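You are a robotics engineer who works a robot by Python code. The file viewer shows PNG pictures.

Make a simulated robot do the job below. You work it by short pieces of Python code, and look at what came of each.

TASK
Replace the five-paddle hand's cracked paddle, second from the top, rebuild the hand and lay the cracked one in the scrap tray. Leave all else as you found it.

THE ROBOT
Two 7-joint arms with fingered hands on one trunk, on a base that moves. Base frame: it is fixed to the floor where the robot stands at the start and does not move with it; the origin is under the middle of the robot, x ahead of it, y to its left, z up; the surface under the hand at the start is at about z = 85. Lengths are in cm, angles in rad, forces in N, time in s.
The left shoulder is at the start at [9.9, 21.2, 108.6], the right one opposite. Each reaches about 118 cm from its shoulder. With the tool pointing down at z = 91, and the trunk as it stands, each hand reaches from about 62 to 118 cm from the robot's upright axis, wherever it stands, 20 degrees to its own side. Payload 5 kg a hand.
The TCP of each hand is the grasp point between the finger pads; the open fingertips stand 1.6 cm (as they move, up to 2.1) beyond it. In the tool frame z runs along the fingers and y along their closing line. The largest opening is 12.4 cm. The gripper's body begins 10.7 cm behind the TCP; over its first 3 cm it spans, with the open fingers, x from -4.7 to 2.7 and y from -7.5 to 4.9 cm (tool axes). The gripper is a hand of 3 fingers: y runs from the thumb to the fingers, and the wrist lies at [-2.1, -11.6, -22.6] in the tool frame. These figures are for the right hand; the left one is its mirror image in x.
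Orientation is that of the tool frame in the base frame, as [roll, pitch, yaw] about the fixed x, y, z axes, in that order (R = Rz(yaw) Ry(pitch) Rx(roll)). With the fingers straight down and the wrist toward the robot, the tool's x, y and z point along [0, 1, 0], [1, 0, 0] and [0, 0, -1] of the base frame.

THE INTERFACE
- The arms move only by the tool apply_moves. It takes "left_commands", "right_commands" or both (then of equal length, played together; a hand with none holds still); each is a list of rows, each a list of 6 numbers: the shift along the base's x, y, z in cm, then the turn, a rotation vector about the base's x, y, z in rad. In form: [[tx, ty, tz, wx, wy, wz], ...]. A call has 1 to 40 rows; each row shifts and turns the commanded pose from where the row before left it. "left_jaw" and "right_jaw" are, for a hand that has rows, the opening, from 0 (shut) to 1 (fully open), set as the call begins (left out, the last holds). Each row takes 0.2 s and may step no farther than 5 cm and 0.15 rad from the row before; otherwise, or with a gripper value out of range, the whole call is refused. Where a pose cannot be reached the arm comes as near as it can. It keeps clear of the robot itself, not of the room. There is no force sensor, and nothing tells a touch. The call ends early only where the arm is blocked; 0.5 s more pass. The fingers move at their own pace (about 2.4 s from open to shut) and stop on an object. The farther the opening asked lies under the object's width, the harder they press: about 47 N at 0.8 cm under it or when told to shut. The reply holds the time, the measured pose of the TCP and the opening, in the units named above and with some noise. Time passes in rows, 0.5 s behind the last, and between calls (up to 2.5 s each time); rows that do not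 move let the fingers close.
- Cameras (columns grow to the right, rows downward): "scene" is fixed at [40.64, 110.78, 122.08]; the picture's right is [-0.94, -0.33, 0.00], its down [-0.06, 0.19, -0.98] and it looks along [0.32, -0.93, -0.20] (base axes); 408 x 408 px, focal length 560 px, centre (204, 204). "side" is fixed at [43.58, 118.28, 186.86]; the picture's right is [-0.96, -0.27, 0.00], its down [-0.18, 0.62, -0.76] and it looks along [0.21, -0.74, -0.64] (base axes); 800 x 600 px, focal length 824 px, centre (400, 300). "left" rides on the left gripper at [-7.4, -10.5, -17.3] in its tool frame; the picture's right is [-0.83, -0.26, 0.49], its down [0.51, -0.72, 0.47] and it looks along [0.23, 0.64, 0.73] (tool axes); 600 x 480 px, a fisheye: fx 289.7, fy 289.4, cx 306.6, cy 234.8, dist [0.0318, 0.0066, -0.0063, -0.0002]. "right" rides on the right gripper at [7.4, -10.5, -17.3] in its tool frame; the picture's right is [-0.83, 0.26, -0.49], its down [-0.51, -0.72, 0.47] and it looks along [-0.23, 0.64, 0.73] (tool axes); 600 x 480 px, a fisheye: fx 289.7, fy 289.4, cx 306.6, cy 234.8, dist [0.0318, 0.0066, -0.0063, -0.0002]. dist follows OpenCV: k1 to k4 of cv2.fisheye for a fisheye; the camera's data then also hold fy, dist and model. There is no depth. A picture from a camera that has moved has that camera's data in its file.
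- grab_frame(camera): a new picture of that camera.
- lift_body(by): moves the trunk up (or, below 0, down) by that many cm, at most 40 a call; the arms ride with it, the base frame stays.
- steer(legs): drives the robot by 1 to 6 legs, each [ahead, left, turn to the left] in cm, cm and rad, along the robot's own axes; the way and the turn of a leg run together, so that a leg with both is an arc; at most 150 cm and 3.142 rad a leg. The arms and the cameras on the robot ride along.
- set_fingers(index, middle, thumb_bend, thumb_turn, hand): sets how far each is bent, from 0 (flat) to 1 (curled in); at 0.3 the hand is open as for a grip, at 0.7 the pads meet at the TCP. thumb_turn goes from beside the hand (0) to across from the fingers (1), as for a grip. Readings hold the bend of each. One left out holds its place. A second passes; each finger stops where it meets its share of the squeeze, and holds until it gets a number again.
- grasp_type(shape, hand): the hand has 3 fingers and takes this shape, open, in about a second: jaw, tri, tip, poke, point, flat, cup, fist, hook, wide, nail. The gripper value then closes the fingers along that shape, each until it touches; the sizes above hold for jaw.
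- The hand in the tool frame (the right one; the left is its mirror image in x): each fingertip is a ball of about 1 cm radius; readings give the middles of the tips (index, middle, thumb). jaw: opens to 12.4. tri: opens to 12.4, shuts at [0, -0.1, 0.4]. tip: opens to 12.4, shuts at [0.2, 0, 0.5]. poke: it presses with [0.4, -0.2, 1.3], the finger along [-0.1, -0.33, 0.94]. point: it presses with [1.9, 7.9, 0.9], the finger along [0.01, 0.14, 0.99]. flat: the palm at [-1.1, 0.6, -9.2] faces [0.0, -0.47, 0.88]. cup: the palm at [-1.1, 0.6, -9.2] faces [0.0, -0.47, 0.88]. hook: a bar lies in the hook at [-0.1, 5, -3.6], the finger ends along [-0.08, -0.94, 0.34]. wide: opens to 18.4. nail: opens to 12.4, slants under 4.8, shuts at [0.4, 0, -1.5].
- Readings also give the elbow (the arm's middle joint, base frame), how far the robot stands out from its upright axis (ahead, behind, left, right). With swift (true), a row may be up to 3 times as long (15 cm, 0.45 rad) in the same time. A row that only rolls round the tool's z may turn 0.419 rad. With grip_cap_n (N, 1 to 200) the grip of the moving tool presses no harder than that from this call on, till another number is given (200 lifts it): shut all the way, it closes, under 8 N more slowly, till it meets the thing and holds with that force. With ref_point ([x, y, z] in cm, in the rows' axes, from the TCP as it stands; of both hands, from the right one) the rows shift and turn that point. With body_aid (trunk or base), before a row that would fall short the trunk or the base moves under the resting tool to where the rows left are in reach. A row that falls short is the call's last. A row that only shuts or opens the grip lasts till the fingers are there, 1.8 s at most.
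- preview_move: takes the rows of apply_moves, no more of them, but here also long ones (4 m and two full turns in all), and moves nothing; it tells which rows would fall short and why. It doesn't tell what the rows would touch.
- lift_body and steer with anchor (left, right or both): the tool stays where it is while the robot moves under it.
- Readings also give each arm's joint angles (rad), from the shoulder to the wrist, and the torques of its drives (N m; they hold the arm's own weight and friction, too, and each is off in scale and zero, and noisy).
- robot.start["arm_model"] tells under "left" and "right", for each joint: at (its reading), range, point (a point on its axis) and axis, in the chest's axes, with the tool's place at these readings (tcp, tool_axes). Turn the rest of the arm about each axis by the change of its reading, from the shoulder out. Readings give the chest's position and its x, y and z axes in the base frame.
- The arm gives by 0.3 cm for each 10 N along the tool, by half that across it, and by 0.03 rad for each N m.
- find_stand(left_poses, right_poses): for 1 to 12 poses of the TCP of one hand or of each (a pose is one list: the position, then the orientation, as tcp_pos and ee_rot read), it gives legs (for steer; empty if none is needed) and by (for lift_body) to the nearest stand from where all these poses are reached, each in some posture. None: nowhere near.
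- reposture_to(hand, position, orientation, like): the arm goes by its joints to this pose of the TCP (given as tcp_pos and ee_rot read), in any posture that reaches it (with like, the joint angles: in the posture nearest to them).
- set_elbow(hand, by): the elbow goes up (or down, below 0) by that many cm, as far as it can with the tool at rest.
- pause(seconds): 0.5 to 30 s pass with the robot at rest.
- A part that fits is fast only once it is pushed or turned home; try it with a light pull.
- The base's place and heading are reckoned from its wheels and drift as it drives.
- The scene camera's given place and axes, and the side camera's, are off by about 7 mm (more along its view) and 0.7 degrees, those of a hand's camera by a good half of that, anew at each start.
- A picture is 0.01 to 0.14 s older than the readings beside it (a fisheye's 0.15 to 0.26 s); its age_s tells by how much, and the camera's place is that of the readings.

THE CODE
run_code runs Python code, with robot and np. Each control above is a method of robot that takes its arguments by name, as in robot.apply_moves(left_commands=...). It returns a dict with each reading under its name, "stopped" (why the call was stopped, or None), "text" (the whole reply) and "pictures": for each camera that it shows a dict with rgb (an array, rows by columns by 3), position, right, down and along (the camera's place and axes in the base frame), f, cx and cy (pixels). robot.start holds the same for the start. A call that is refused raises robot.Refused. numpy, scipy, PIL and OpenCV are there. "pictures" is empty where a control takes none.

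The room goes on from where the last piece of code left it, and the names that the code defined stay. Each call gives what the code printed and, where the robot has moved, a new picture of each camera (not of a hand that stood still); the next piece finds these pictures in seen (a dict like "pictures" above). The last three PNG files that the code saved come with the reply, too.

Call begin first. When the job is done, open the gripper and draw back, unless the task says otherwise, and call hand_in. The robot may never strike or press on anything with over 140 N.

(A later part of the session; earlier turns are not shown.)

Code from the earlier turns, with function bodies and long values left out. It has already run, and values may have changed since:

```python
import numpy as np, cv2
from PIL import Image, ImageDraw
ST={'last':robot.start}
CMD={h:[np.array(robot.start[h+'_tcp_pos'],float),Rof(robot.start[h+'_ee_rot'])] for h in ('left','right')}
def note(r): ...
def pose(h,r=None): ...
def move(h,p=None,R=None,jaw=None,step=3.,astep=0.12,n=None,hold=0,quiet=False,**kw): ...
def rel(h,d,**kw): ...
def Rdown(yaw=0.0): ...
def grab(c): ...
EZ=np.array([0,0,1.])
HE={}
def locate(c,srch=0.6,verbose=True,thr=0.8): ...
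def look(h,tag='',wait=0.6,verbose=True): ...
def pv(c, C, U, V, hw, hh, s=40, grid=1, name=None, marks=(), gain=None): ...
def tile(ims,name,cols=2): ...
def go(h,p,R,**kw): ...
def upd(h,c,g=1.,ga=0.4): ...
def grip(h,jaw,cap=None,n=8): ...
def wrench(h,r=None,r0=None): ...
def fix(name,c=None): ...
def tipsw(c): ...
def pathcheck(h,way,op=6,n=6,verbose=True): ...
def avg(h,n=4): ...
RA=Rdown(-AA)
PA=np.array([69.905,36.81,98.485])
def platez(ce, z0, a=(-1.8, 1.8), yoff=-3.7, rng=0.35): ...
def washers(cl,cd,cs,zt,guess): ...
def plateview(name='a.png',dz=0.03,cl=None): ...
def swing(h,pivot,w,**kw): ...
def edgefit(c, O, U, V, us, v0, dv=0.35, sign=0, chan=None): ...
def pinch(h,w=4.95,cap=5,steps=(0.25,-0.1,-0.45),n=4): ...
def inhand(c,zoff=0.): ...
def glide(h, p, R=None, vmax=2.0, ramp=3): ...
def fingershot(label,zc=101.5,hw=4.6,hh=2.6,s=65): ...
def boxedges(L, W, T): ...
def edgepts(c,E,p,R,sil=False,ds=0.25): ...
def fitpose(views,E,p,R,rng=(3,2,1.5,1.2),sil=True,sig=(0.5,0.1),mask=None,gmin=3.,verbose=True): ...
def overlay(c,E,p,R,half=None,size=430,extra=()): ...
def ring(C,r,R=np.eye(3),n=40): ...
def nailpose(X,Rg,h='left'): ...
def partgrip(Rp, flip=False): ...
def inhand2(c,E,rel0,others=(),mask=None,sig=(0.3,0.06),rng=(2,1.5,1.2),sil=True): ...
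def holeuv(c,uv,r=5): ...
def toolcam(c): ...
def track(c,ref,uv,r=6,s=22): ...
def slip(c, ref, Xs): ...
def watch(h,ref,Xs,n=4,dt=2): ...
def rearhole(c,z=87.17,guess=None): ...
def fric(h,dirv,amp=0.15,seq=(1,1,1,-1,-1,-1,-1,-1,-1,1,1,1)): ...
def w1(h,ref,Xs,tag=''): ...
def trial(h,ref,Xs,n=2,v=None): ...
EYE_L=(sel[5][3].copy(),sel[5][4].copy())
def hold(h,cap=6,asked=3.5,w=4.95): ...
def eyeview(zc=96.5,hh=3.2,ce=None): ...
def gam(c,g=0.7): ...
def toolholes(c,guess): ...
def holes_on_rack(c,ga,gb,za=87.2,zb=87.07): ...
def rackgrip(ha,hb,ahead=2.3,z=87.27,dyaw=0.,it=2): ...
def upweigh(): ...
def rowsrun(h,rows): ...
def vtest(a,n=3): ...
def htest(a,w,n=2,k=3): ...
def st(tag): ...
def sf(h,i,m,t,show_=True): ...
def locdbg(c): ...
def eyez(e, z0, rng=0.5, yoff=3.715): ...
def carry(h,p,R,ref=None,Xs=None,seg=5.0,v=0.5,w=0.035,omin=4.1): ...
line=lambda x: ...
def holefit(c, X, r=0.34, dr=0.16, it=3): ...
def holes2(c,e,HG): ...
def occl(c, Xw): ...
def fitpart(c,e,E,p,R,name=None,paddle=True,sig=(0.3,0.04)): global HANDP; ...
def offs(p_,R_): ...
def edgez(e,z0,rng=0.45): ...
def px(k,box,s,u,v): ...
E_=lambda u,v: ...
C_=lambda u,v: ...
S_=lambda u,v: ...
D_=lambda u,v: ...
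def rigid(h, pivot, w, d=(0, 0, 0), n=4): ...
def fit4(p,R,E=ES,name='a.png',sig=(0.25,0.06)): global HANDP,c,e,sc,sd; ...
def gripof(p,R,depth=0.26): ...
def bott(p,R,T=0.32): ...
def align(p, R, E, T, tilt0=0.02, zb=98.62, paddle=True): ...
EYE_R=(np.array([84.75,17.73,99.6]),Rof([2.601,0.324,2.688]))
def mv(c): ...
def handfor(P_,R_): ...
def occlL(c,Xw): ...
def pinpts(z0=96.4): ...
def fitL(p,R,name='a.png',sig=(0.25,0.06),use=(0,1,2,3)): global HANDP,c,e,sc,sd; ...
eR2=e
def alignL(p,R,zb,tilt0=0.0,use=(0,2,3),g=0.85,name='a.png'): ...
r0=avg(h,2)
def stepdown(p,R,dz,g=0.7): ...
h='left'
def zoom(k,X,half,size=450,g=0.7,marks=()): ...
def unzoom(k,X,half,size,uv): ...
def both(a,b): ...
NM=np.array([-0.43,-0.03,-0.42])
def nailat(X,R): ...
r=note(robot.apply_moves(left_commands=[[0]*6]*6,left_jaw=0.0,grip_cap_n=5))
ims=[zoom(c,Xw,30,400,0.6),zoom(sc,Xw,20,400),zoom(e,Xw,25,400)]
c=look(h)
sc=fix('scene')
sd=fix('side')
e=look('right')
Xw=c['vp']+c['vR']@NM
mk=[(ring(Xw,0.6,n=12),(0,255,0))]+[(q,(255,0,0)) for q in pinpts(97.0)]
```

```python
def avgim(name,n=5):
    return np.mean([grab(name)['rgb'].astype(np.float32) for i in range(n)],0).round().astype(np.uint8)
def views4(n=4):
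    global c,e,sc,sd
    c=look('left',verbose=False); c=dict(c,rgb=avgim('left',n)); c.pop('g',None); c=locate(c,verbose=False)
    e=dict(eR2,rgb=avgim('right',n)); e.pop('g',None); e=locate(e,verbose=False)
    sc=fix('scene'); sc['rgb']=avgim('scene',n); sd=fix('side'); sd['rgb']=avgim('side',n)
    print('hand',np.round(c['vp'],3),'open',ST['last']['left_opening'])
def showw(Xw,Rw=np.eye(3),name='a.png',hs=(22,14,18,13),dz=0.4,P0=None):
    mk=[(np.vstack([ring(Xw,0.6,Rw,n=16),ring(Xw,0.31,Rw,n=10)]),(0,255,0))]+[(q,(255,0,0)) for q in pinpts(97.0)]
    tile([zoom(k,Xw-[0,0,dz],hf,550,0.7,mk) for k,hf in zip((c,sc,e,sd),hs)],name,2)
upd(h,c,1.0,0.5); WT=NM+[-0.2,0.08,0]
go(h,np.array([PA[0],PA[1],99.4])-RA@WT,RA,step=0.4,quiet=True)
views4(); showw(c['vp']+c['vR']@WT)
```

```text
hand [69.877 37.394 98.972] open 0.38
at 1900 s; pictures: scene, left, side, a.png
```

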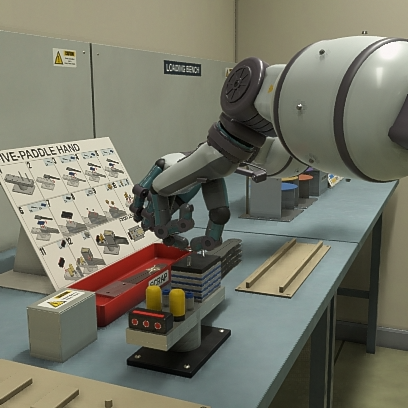

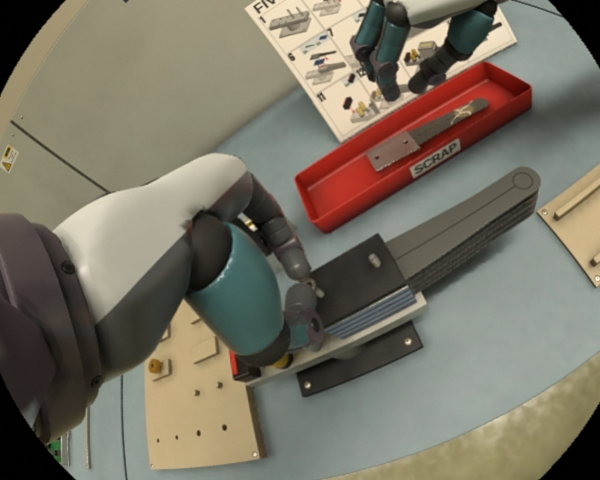

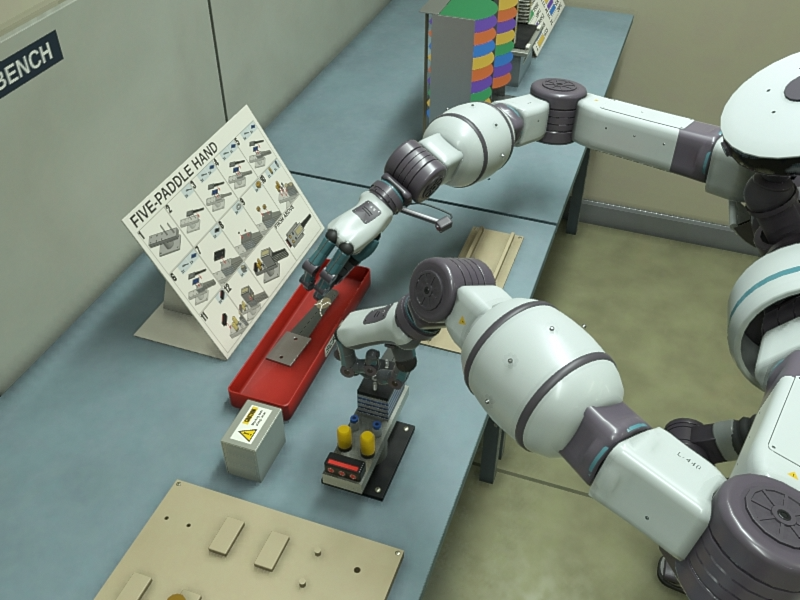

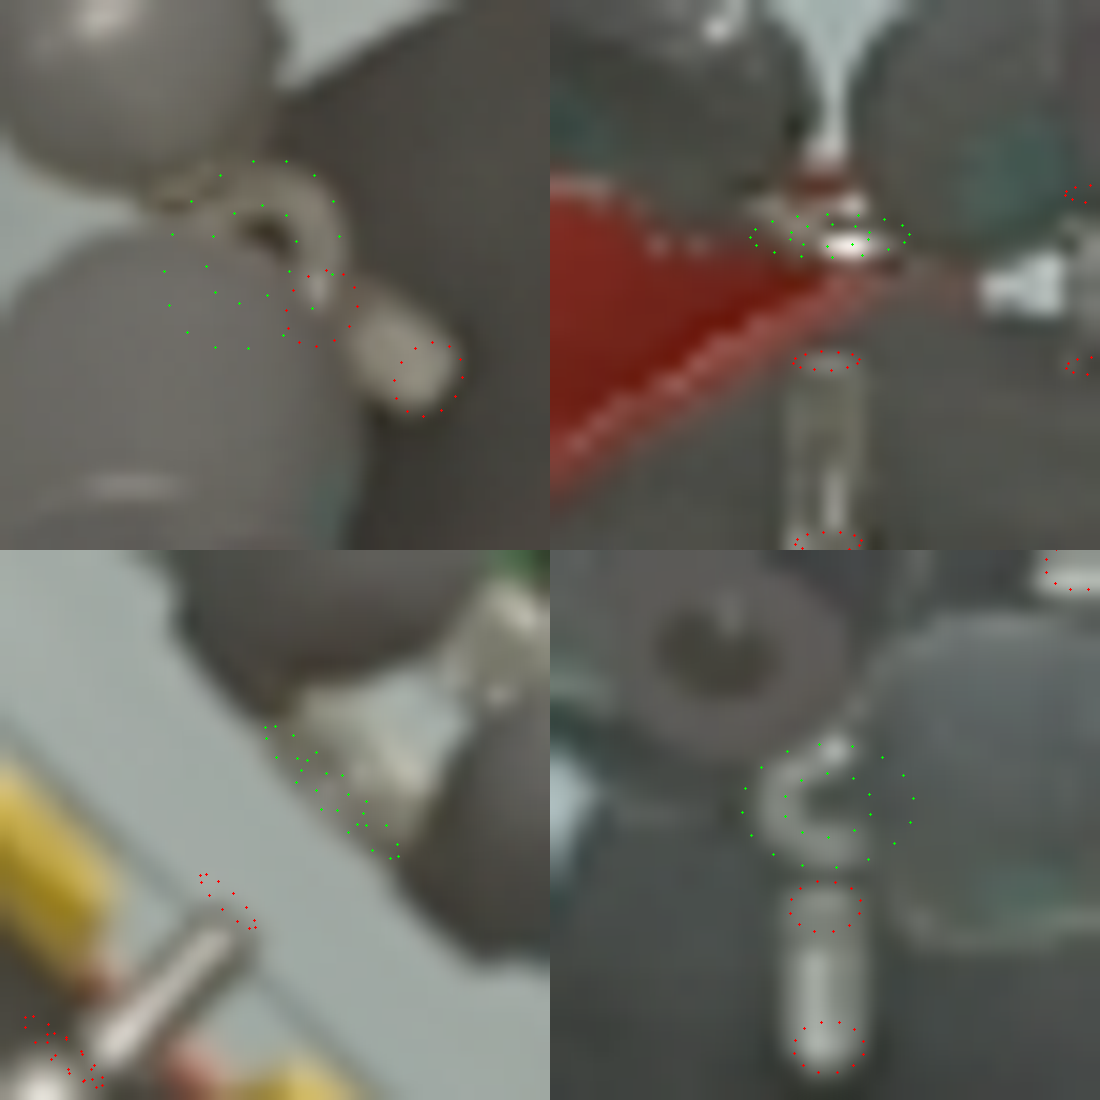

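```python
pR,RR_=pose('right'); print(e['position'],pR)
tgt=CMD['right'][0]+[0.8,13,-0.3]
res=pathcheck('right',[(tgt,CMD['right'][1])],op=1,n=8)
if res[0,1]>2 and res[0,0]>1.5 and res[0,2]<0.05:
    move('right',tgt,step=1.2)
    eR2=look('right'); views4(); showw(c['vp']+c['vR']@WT,hs=(22,14,30,13))
    Image.fromarray(e['rgb']).save('b.png')
```

```text
[ 68.468   7.335 105.31 ] [85.02 18.3  98.83]
  leg box 6.0 other 6.6 ik 0.00 [ 2.16  0.22 -1.43  1.49  1.03 -0.56  0.18]
right t 1902.3 pos [85.63 31.2  98.63] rpy [2.604, 0.323, 2.694] open 1.09 err [ 0.08  0.47 -0.67] [-0.002  0.002  0.005]
loc right 2 res 0.81 tcp [85.695 31.19  98.497] vis-read [ 0.07 -0.04 -0.11] [-0.001  0.     0.   ]
hand [69.91  37.426 98.977] open 0.38
at 1903 s; pictures: scene, right, side, a.png, b.png
```

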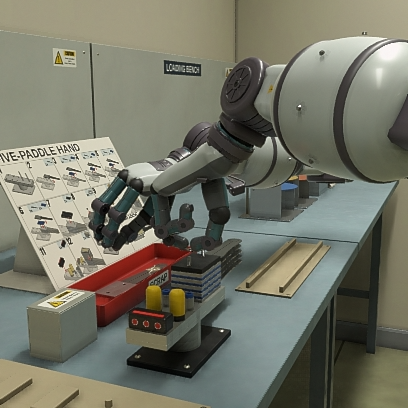

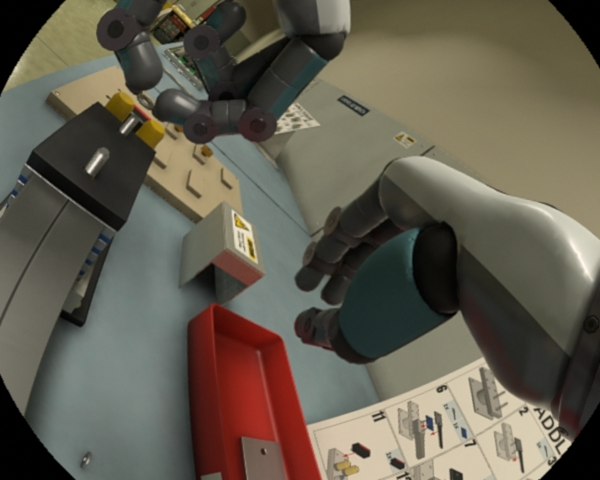

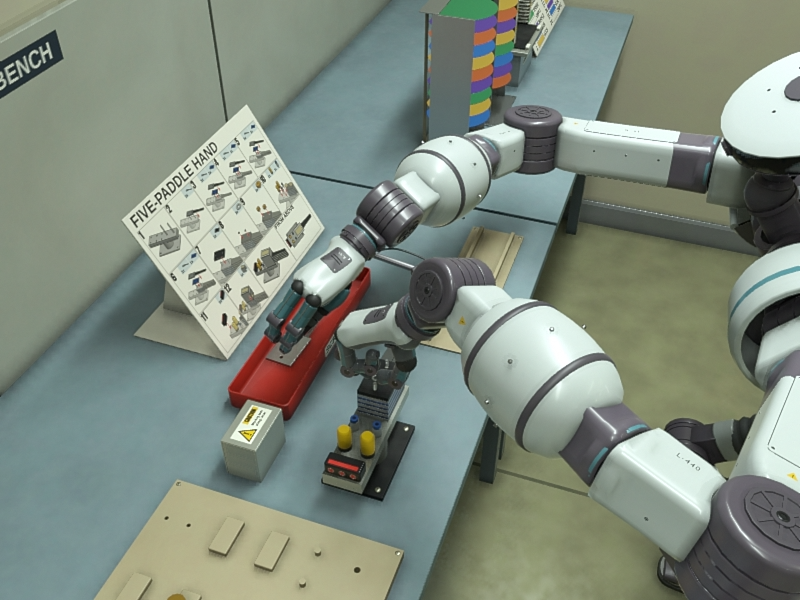

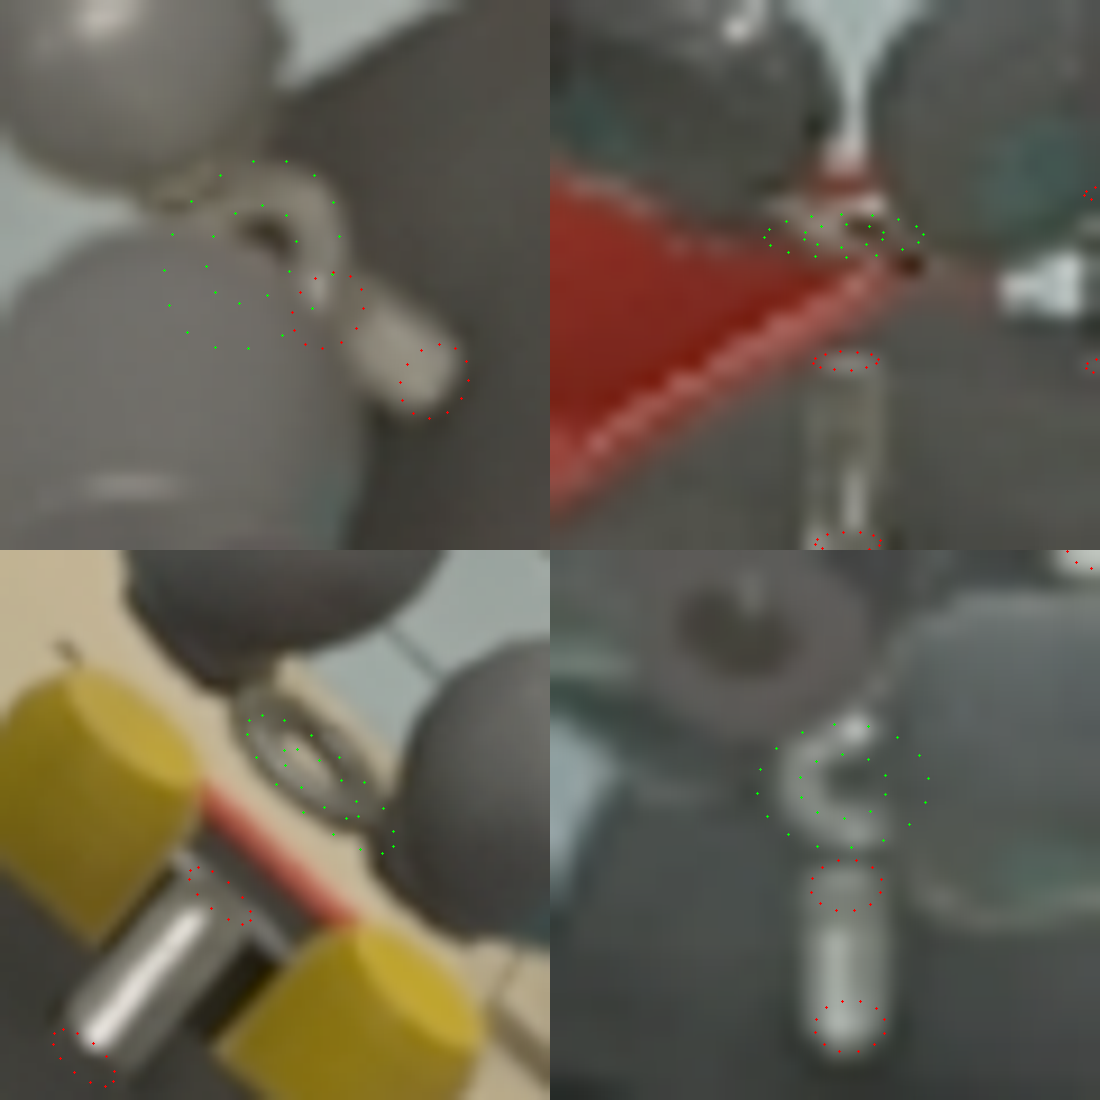

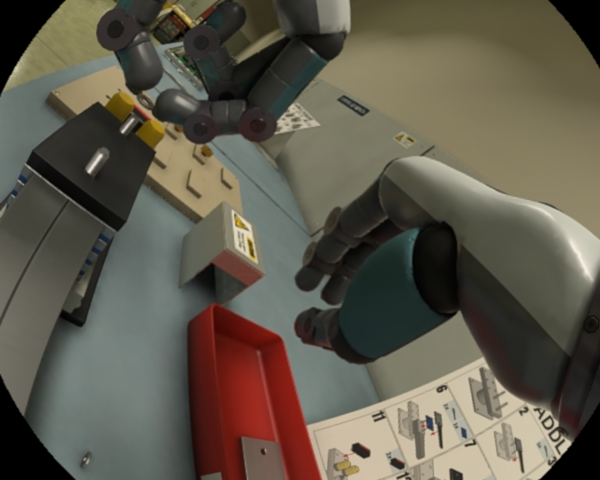

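```python
def facev(k,P0,zc=98.6,hw=1.6,hh=1.6,s=170,grid=0.5,g=0.7):
    v=np.array([P0[0],P0[1],zc])-k['position']; v[2]=0; v/=np.linalg.norm(v); U=np.cross(v,EZ)
    return pv(k,[P0[0],P0[1],zc],U,EZ,hw,hh,s=s,grid=grid,gain=g),U,v
ims=[]
for k in (e,sc,sd,c):
    I,U,v=facev(k,PA); ims.append(I); d=np.array([PA[0],PA[1],98.6])-k['position']; print(k['h'],np.round(U,2),np.round(v,2),'slope',round(-d[2]/np.hypot(d[0],d[1]),3))
tile(ims,'a.png')
```

```text
right [ 1.   -0.05  0.  ] [0.05 1.   0.  ] slope 0.385
scene [-0.93 -0.36  0.  ] [ 0.36 -0.93  0.  ] slope 0.289
side [-0.95 -0.31  0.  ] [ 0.31 -0.95  0.  ] slope 1.033
left [ 0.48 -0.88  0.  ] [0.88 0.48 0.  ] slope 1.384
at 1903 s; pictures: a.png
```

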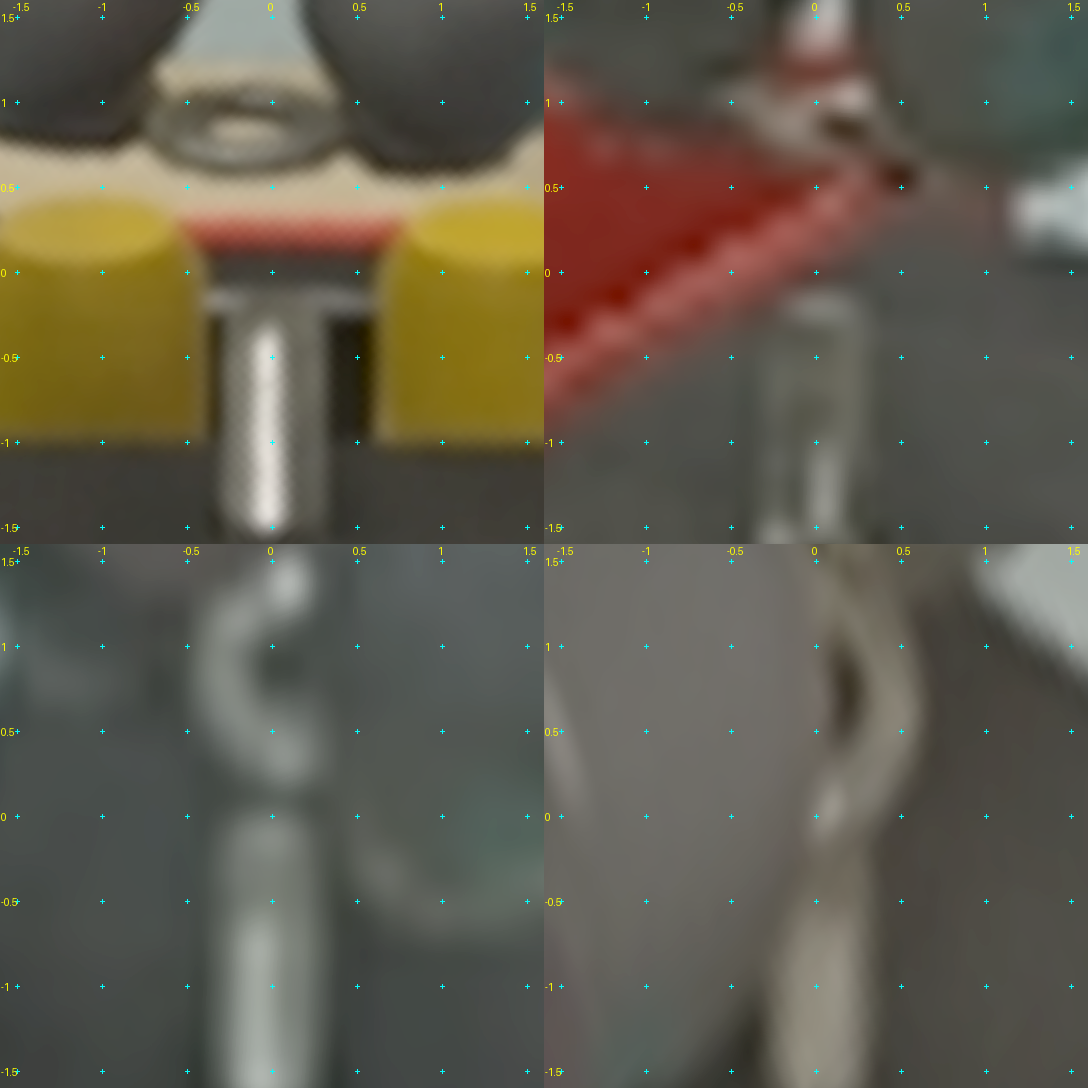

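```python
eF=dict(e)
def views4(n=4):
    global c,e,sc,sd
    c=look('left',verbose=False); c=dict(c,rgb=avgim('left',n)); c.pop('g',None); c=locate(c,verbose=False)
    e=dict(eF,rgb=avgim('right',n)); e.pop('g',None)
    sc=fix('scene'); sc['rgb']=avgim('scene',n); sd=fix('side'); sd['rgb']=avgim('side',n)
    print('hand',np.round(c['vp'],3),'open',ST['last']['left_opening'],'F',np.round(wrench('left',ST['last'],r0)[:3],1))
def faces(P0,zc=98.6,name='a.png',**kw): tile([facev(k,P0,zc,**kw)[0] for k in (e,sc,sd,c)],name)
Xw=np.array([PA[0]-0.17,PA[1]-0.06,99.46]); WT=c['vR'].T@(Xw-c['vp']); print(WT)
r0=avg(h,2)
rel(h,[0.17,0.06,-0.7],n=4,quiet=True); views4(); print(np.round(c['vp']+c['vR']@WT-[PA[0],PA[1],0],3)); faces(PA,hw=1.3,hh=1.2,s=210)
```

```text
[-0.681 -0.127 -0.491]
hand [70.089 37.576 98.289] open 0.38 F [-1.7  1.   0.4]
[ 0.009  0.09  98.773]
at 1906 s; pictures: scene, left, side, a.png
```

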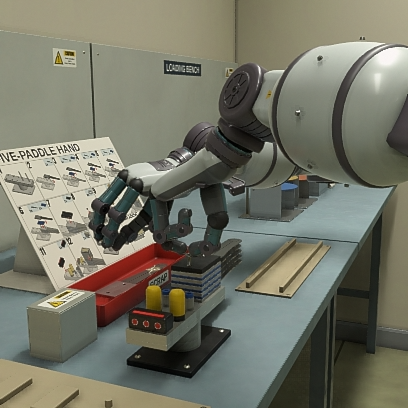

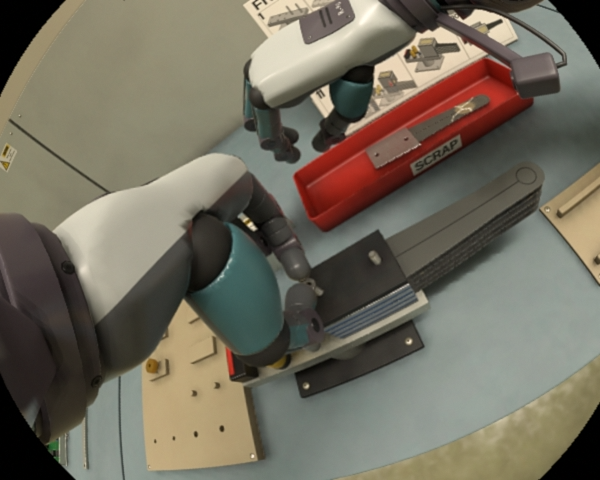

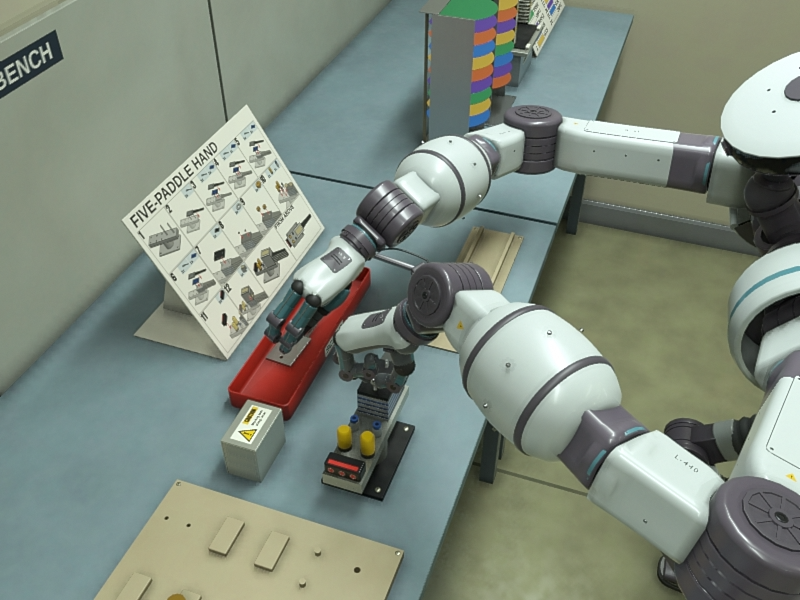

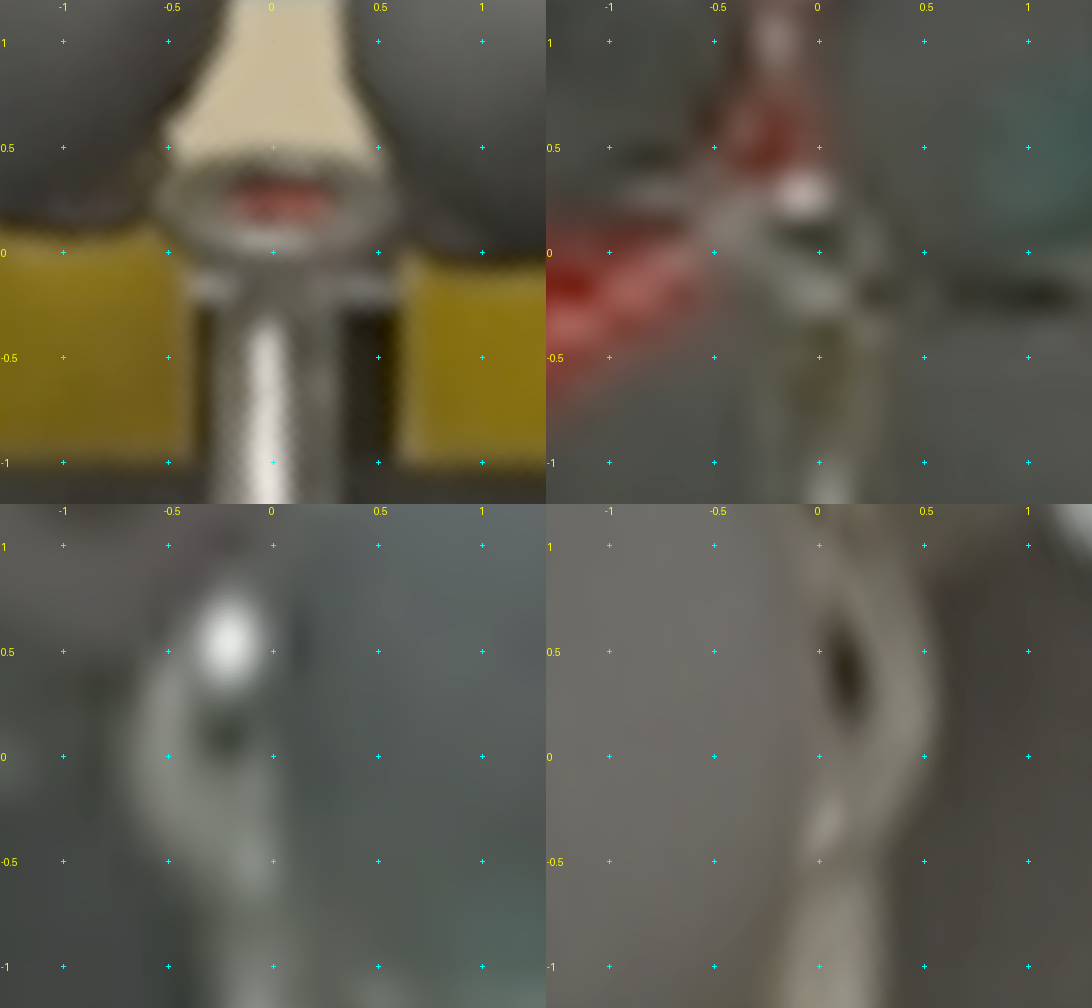

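```python
def wpos(c,P0): return c['vp']+c['vR']@WT-[P0[0],P0[1],0]
def wservo(P0,z,tol=0.03,it=5,g=0.7):
    global c
    for k in range(it):
        c=look('left',wait=0.5,verbose=False); d=wpos(c,P0)-[0,0,z]; print('   w',np.round(d,3))
        if np.abs(d[:2]).max()<tol and abs(d[2])<0.05: break
        if k<it-1: rel('left',-g*d,quiet=True)
    return d
wservo(PA,98.60)
ims=[]
for k in range(3):
    d=wpos(c,PA); rel(h,[-0.5*d[0],-0.5*d[1],-0.1],quiet=True); views4(3); print(np.round(wpos(c,PA),3))
    ims+=[facev(k_,PA,98.5,hw=1.1,hh=0.9,s=170)[0] for k_ in (e,sd,c)]
tile(ims,'a.png',3)
```

```text
w [0.01  0.102 0.175]
   w [ 0.053 -0.009  0.072]
   w [-0.049 -0.05  -0.022]
   w [-0.022 -0.007 -0.013]
hand [70.071 37.488 98.003] open 0.38 F [-2.4  0.3 -0. ]
[-0.008  0.002 98.486]
hand [70.056 37.508 97.905] open 0.38 F [-1.9  0.8 -0.1]
[-0.023  0.022 98.388]
hand [70.156 37.534 97.815] open 0.34 F [-2.5  0.3 -1.3]
[ 0.077  0.048 98.298]
at 1913 s; pictures: scene, left, side, a.png
```

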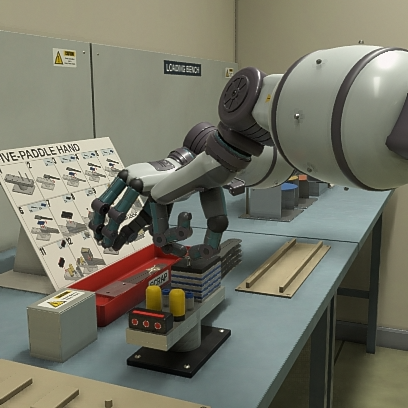

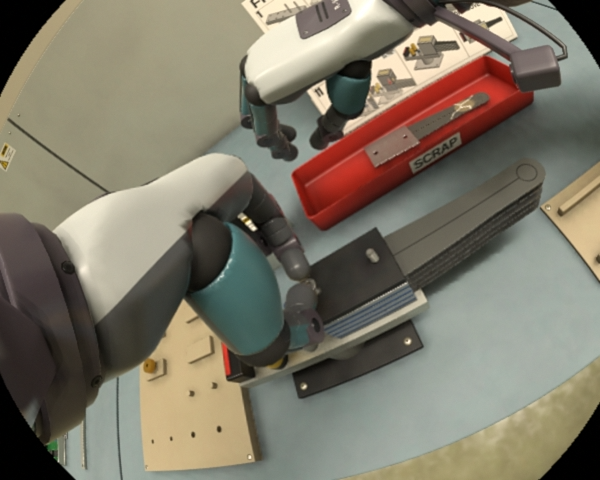

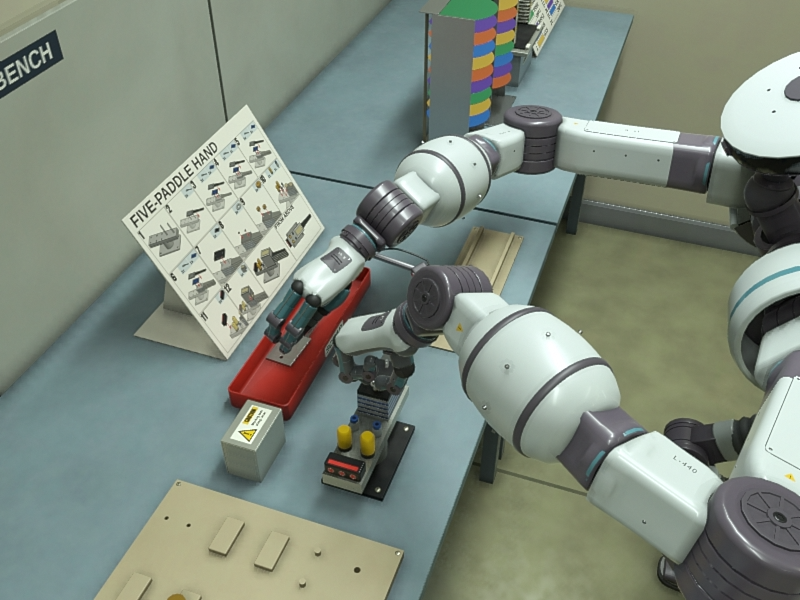

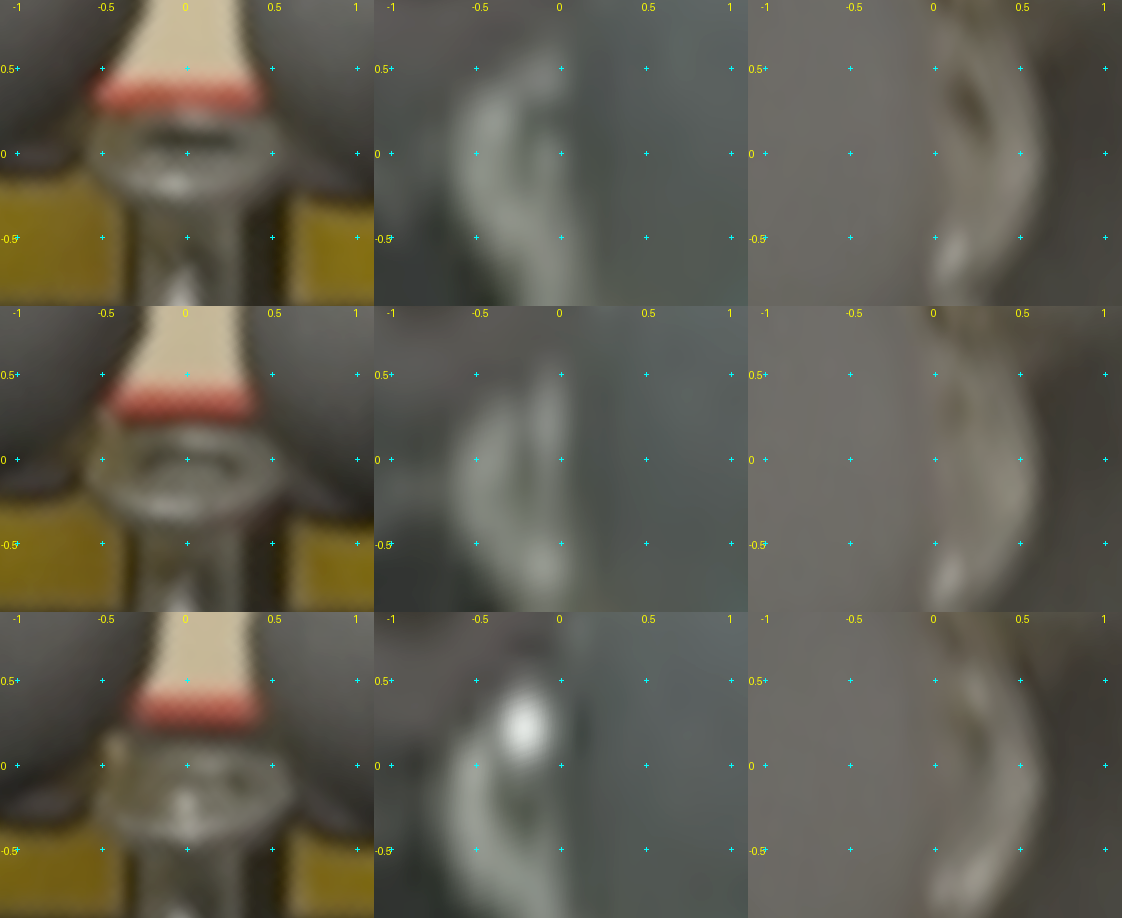

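```python
ims=[]
for k in range(3):
    d=wpos(c,PA); rel(h,[-0.6*d[0],-0.6*d[1],-0.1],quiet=True); views4(3); print(np.round(wpos(c,PA),3))
    ims+=[facev(k_,PA,98.3,hw=1.1,hh=0.9,s=170)[0] for k_ in (e,sc,c)]
    if wrench(h,ST['last'],r0)[2]<-3.5: break
tile(ims,'a.png',3)
```

```text
hand [70.047 37.5   97.686] open 0.34 F [-1.2  0.2  0.2]
[-0.033  0.014 98.169]
hand [70.093 37.43  97.596] open 0.34 F [-3.6  0.5 -0.3]
[ 0.013 -0.056 98.079]
hand [70.086 37.452 97.503] open 0.34 F [-1.  -0.3  0.2]
[ 0.006 -0.033 97.987]
at 1916 s; pictures: scene, left, side, a.png
```

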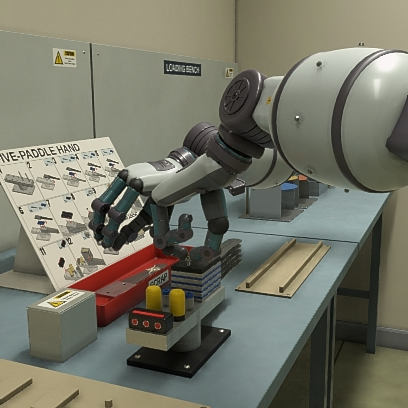

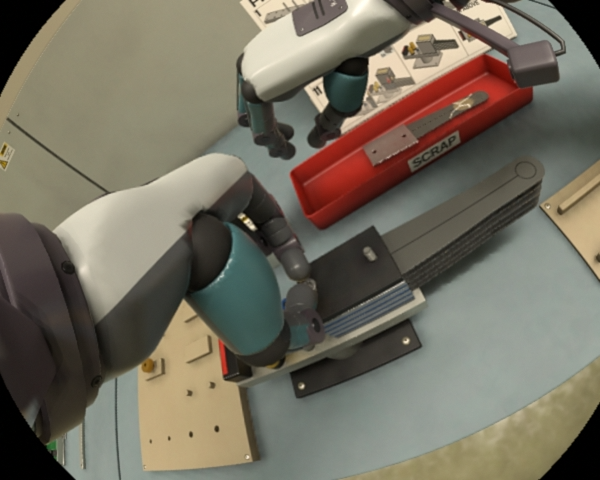

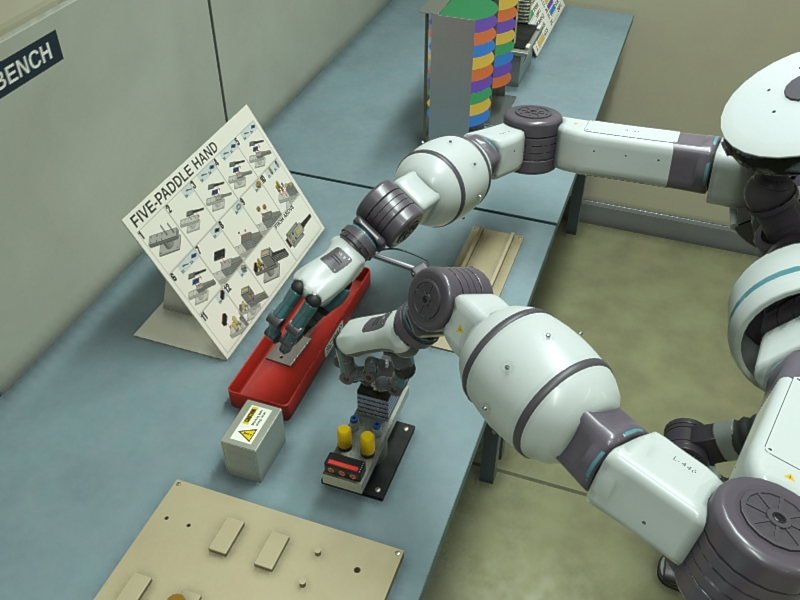

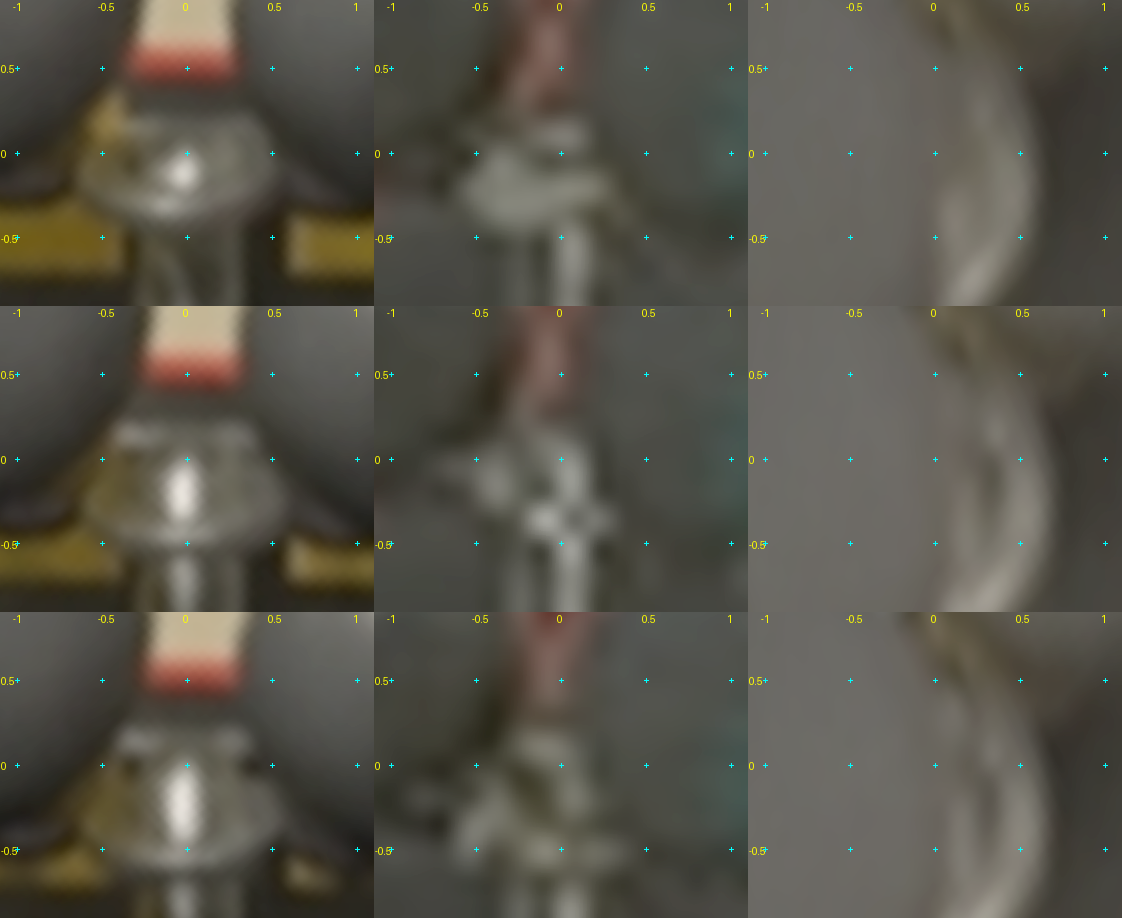

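```python
grip(h,1.6/12.4,200,n=6)
rel(h,[0,0,4],step=0.7,quiet=True); views4(3); faces(PA,97.7,hw=1.6,hh=1.4,s=160)
```

```text
grip left open 1.56 tips [[-0.54, 1.79, -1.45], [1.31, -0.42, -5.71], [-0.29, -1.94, -1.6]] bend [0.73, 0.93, 0.5, 1.0] pos [70.04, 37.52, 97.56]
hand [ 70.046  37.526 101.594] open 1.56 F [1.2 0.7 0.1]
at 1920 s; pictures: scene, left, side, a.png
```

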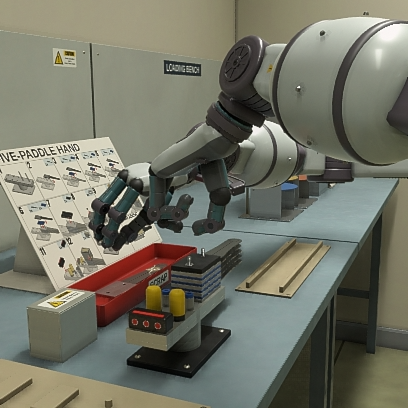

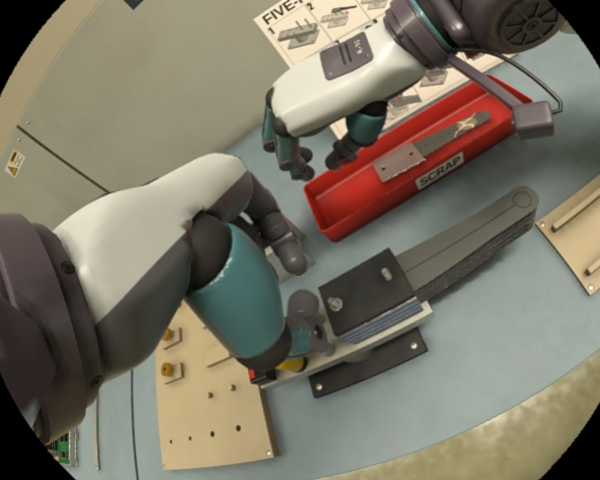

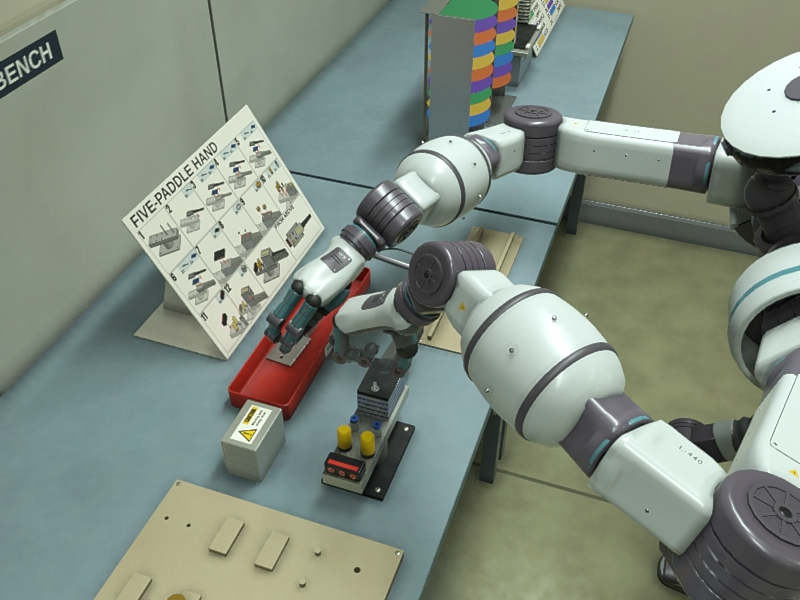

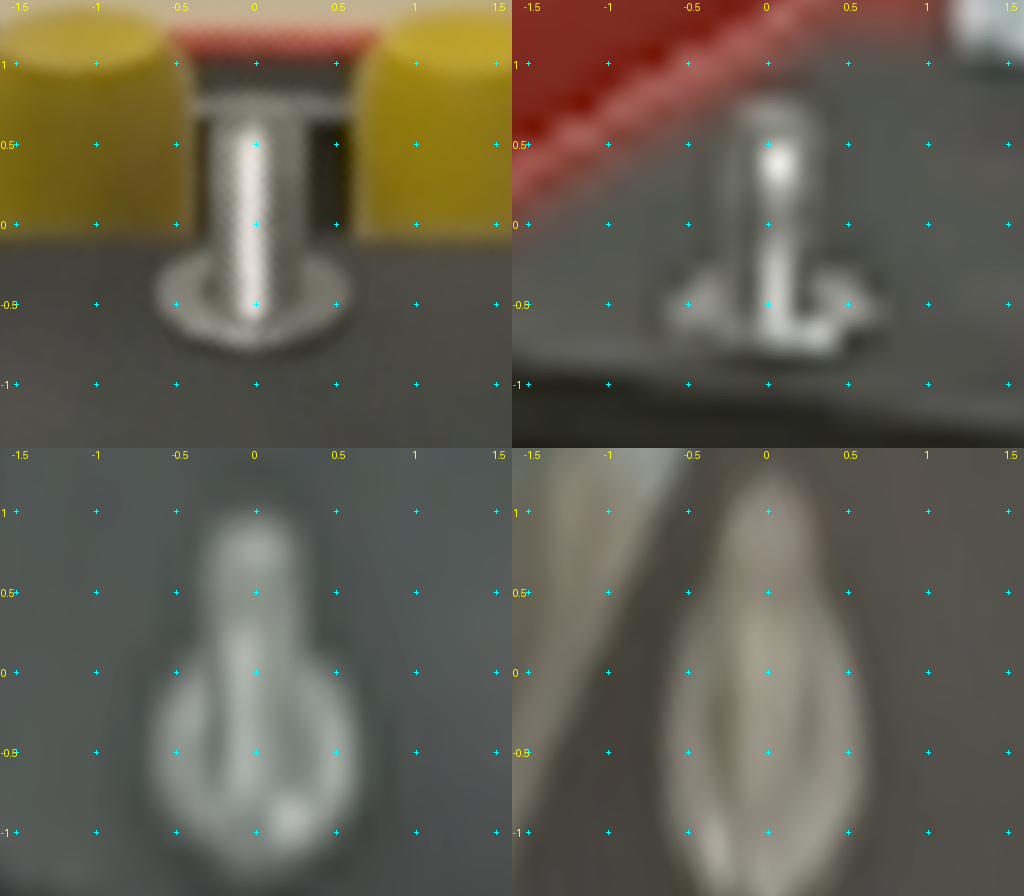

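```python
EYE_R2=(CMD['right'][0].copy(),CMD['right'][1].copy()); qR2=ST['last']['right_joint angles']
W2=np.array([75.4,22.8,85.6])
tile([zoom(e,W2,25,400),zoom(c,W2,25,400),zoom(sc,W2,25,400)],'a.png',3)
move('right',EYE_R[0]+[0,-4,1],step=2)
print('left eye cam',EYE_L[0]+EYE_L[1]@HE['left'][0])
way=[(np.array([73,42,105.]),RA),EYE_L]
res=pathcheck('left',way,op=2)
if res[:,1].min()>2 and res[:,0].min()>1.5:
    glide('left',*way[0]); glide('left',*way[1]); eL=look('left'); print(eL['position'])
RW2=Rdown(1.65)
print(pathcheck('right',[(np.array([79,18,102.]),Rdown(0.9)),(np.array([76.2,22.8,101.]),RW2),(np.array([76.2,22.8,85.]),RW2)],op=2))
```

```text
right t 1922.5 pos [84.89 14.28 99.68] rpy [2.598, 0.323, 2.691] open 1.09 err [ 0.14  0.55 -0.92] [ 0.003 -0.     0.004]
left eye cam [ 66.745  54.323 109.878]
  leg box 2.3 other 19.3 ik 0.00 [-0.2   1.87  1.11  1.89  1.51 -1.18  0.55]
  leg box 4.7 other 21.6 ik 0.00 [-0.67  1.87  1.43  1.49  2.44 -0.76 -1.52]
loc left 13 res 0.09 tcp [ 86.124  45.139 104.324] vis-read [0.14 0.01 0.11] [ 0.001  0.    -0.003]
[ 66.715  54.33  109.509]
  leg box 6.2 other 16.7 ik 0.00 [ 2.36  0.31 -1.46  1.52  1.49 -1.13  0.37]
  leg box 3.5 other 12.3 ik 0.00 [ 2.23  0.16 -1.29  1.28  1.84 -1.29 -0.53]
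  leg box -1.1 other 12.9 ik 0.00 [ 2.06  0.19 -1.38  1.34  1.74 -1.14 -0.58]
[[ 6.207 16.694  0.   ]
 [ 3.531 12.252  0.   ]
 [-1.1   12.938  0.   ]]
at 1929 s; pictures: scene, right, left, side, a.png
```

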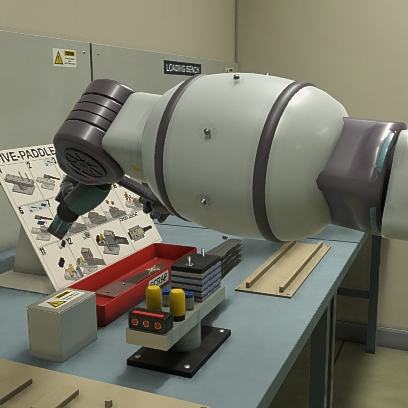

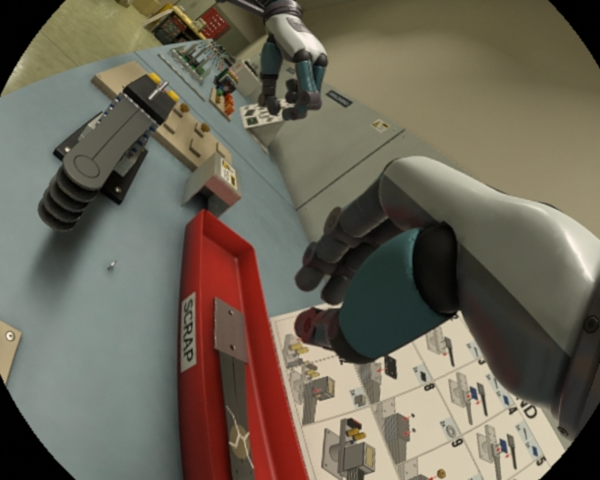

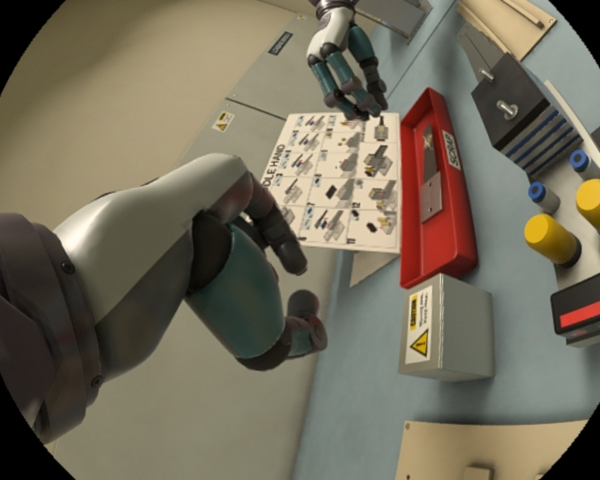

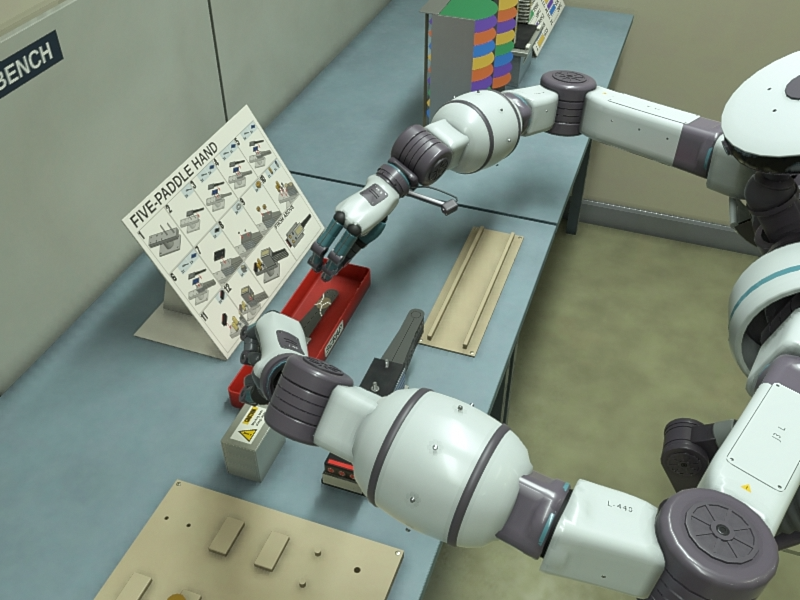

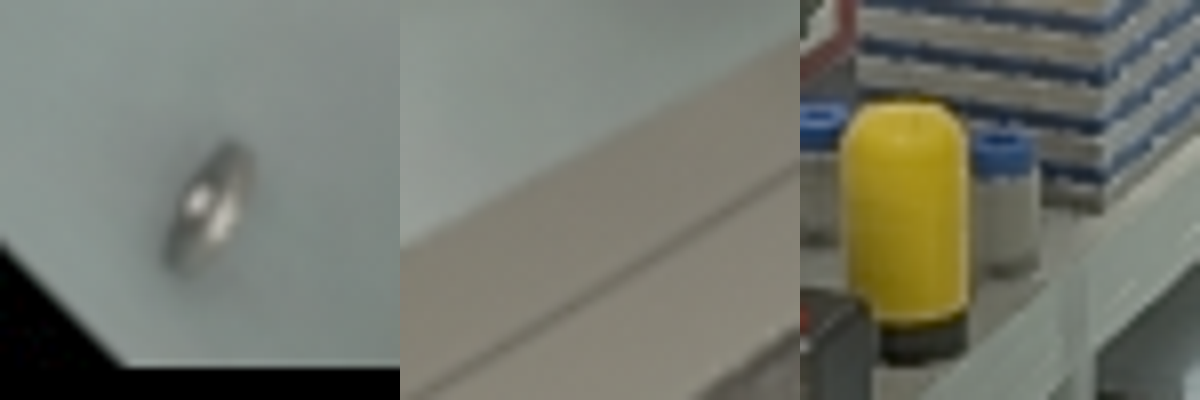

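```python
e_a=look('right'); e_b=dict(e)
rel('left',[9,2,0],step=2,quiet=True); eL=look('left')
h='right'
glide(h,[79,17,103.],Rdown(0.9)); 
note(robot.grasp_type(shape='nail',hand=h)); grip(h,1.1/12.4,200,n=10)
glide(h,[77.5,22.8,101.],RW2); c=look(h); upd(h,c,1.0,0.8)
glide(h,[77.5,22.8,91.],RW2,vmax=1.2); c=look(h); upd(h,c,1.0,0.6); eL=look('left')
tile([zoom(k,W2,25,400) for k in (c,e_a,eL)],'a.png',3)
```

```text
loc right 5 res 0.19 tcp [85.1   14.272 99.687] vis-read [ 0.22  0.01 -0.01] [ 0.    -0.001  0.002]
loc left 13 res 0.05 tcp [ 94.972  47.142 104.337] vis-read [ 0.04 -0.05 -0.02] [ 0.002  0.001 -0.003]
grip right open 1.01 tips [[0.57, 1.62, -1.53], [-1.3, -0.37, -5.69], [0.29, -1.63, -1.6]] bend [0.74, 0.93, 0.5, 1.0] pos [78.97, 17.07, 102.96]
loc right 8 res 0.10 tcp [ 77.623  22.734 100.901] vis-read [ 0.02 -0.07 -0.09] [-0.002  0.002  0.001]
loc right 2 res 0.11 tcp [77.581 22.785 90.936] vis-read [ 0.03 -0.08 -0.1 ] [-0.     0.002  0.002]
loc left 13 res 0.07 tcp [ 94.95   47.113 104.365] vis-read [-0.01  0.02  0.02] [ 0.002  0.001 -0.003]
at 1947 s; pictures: scene, right, left, side, a.png
```

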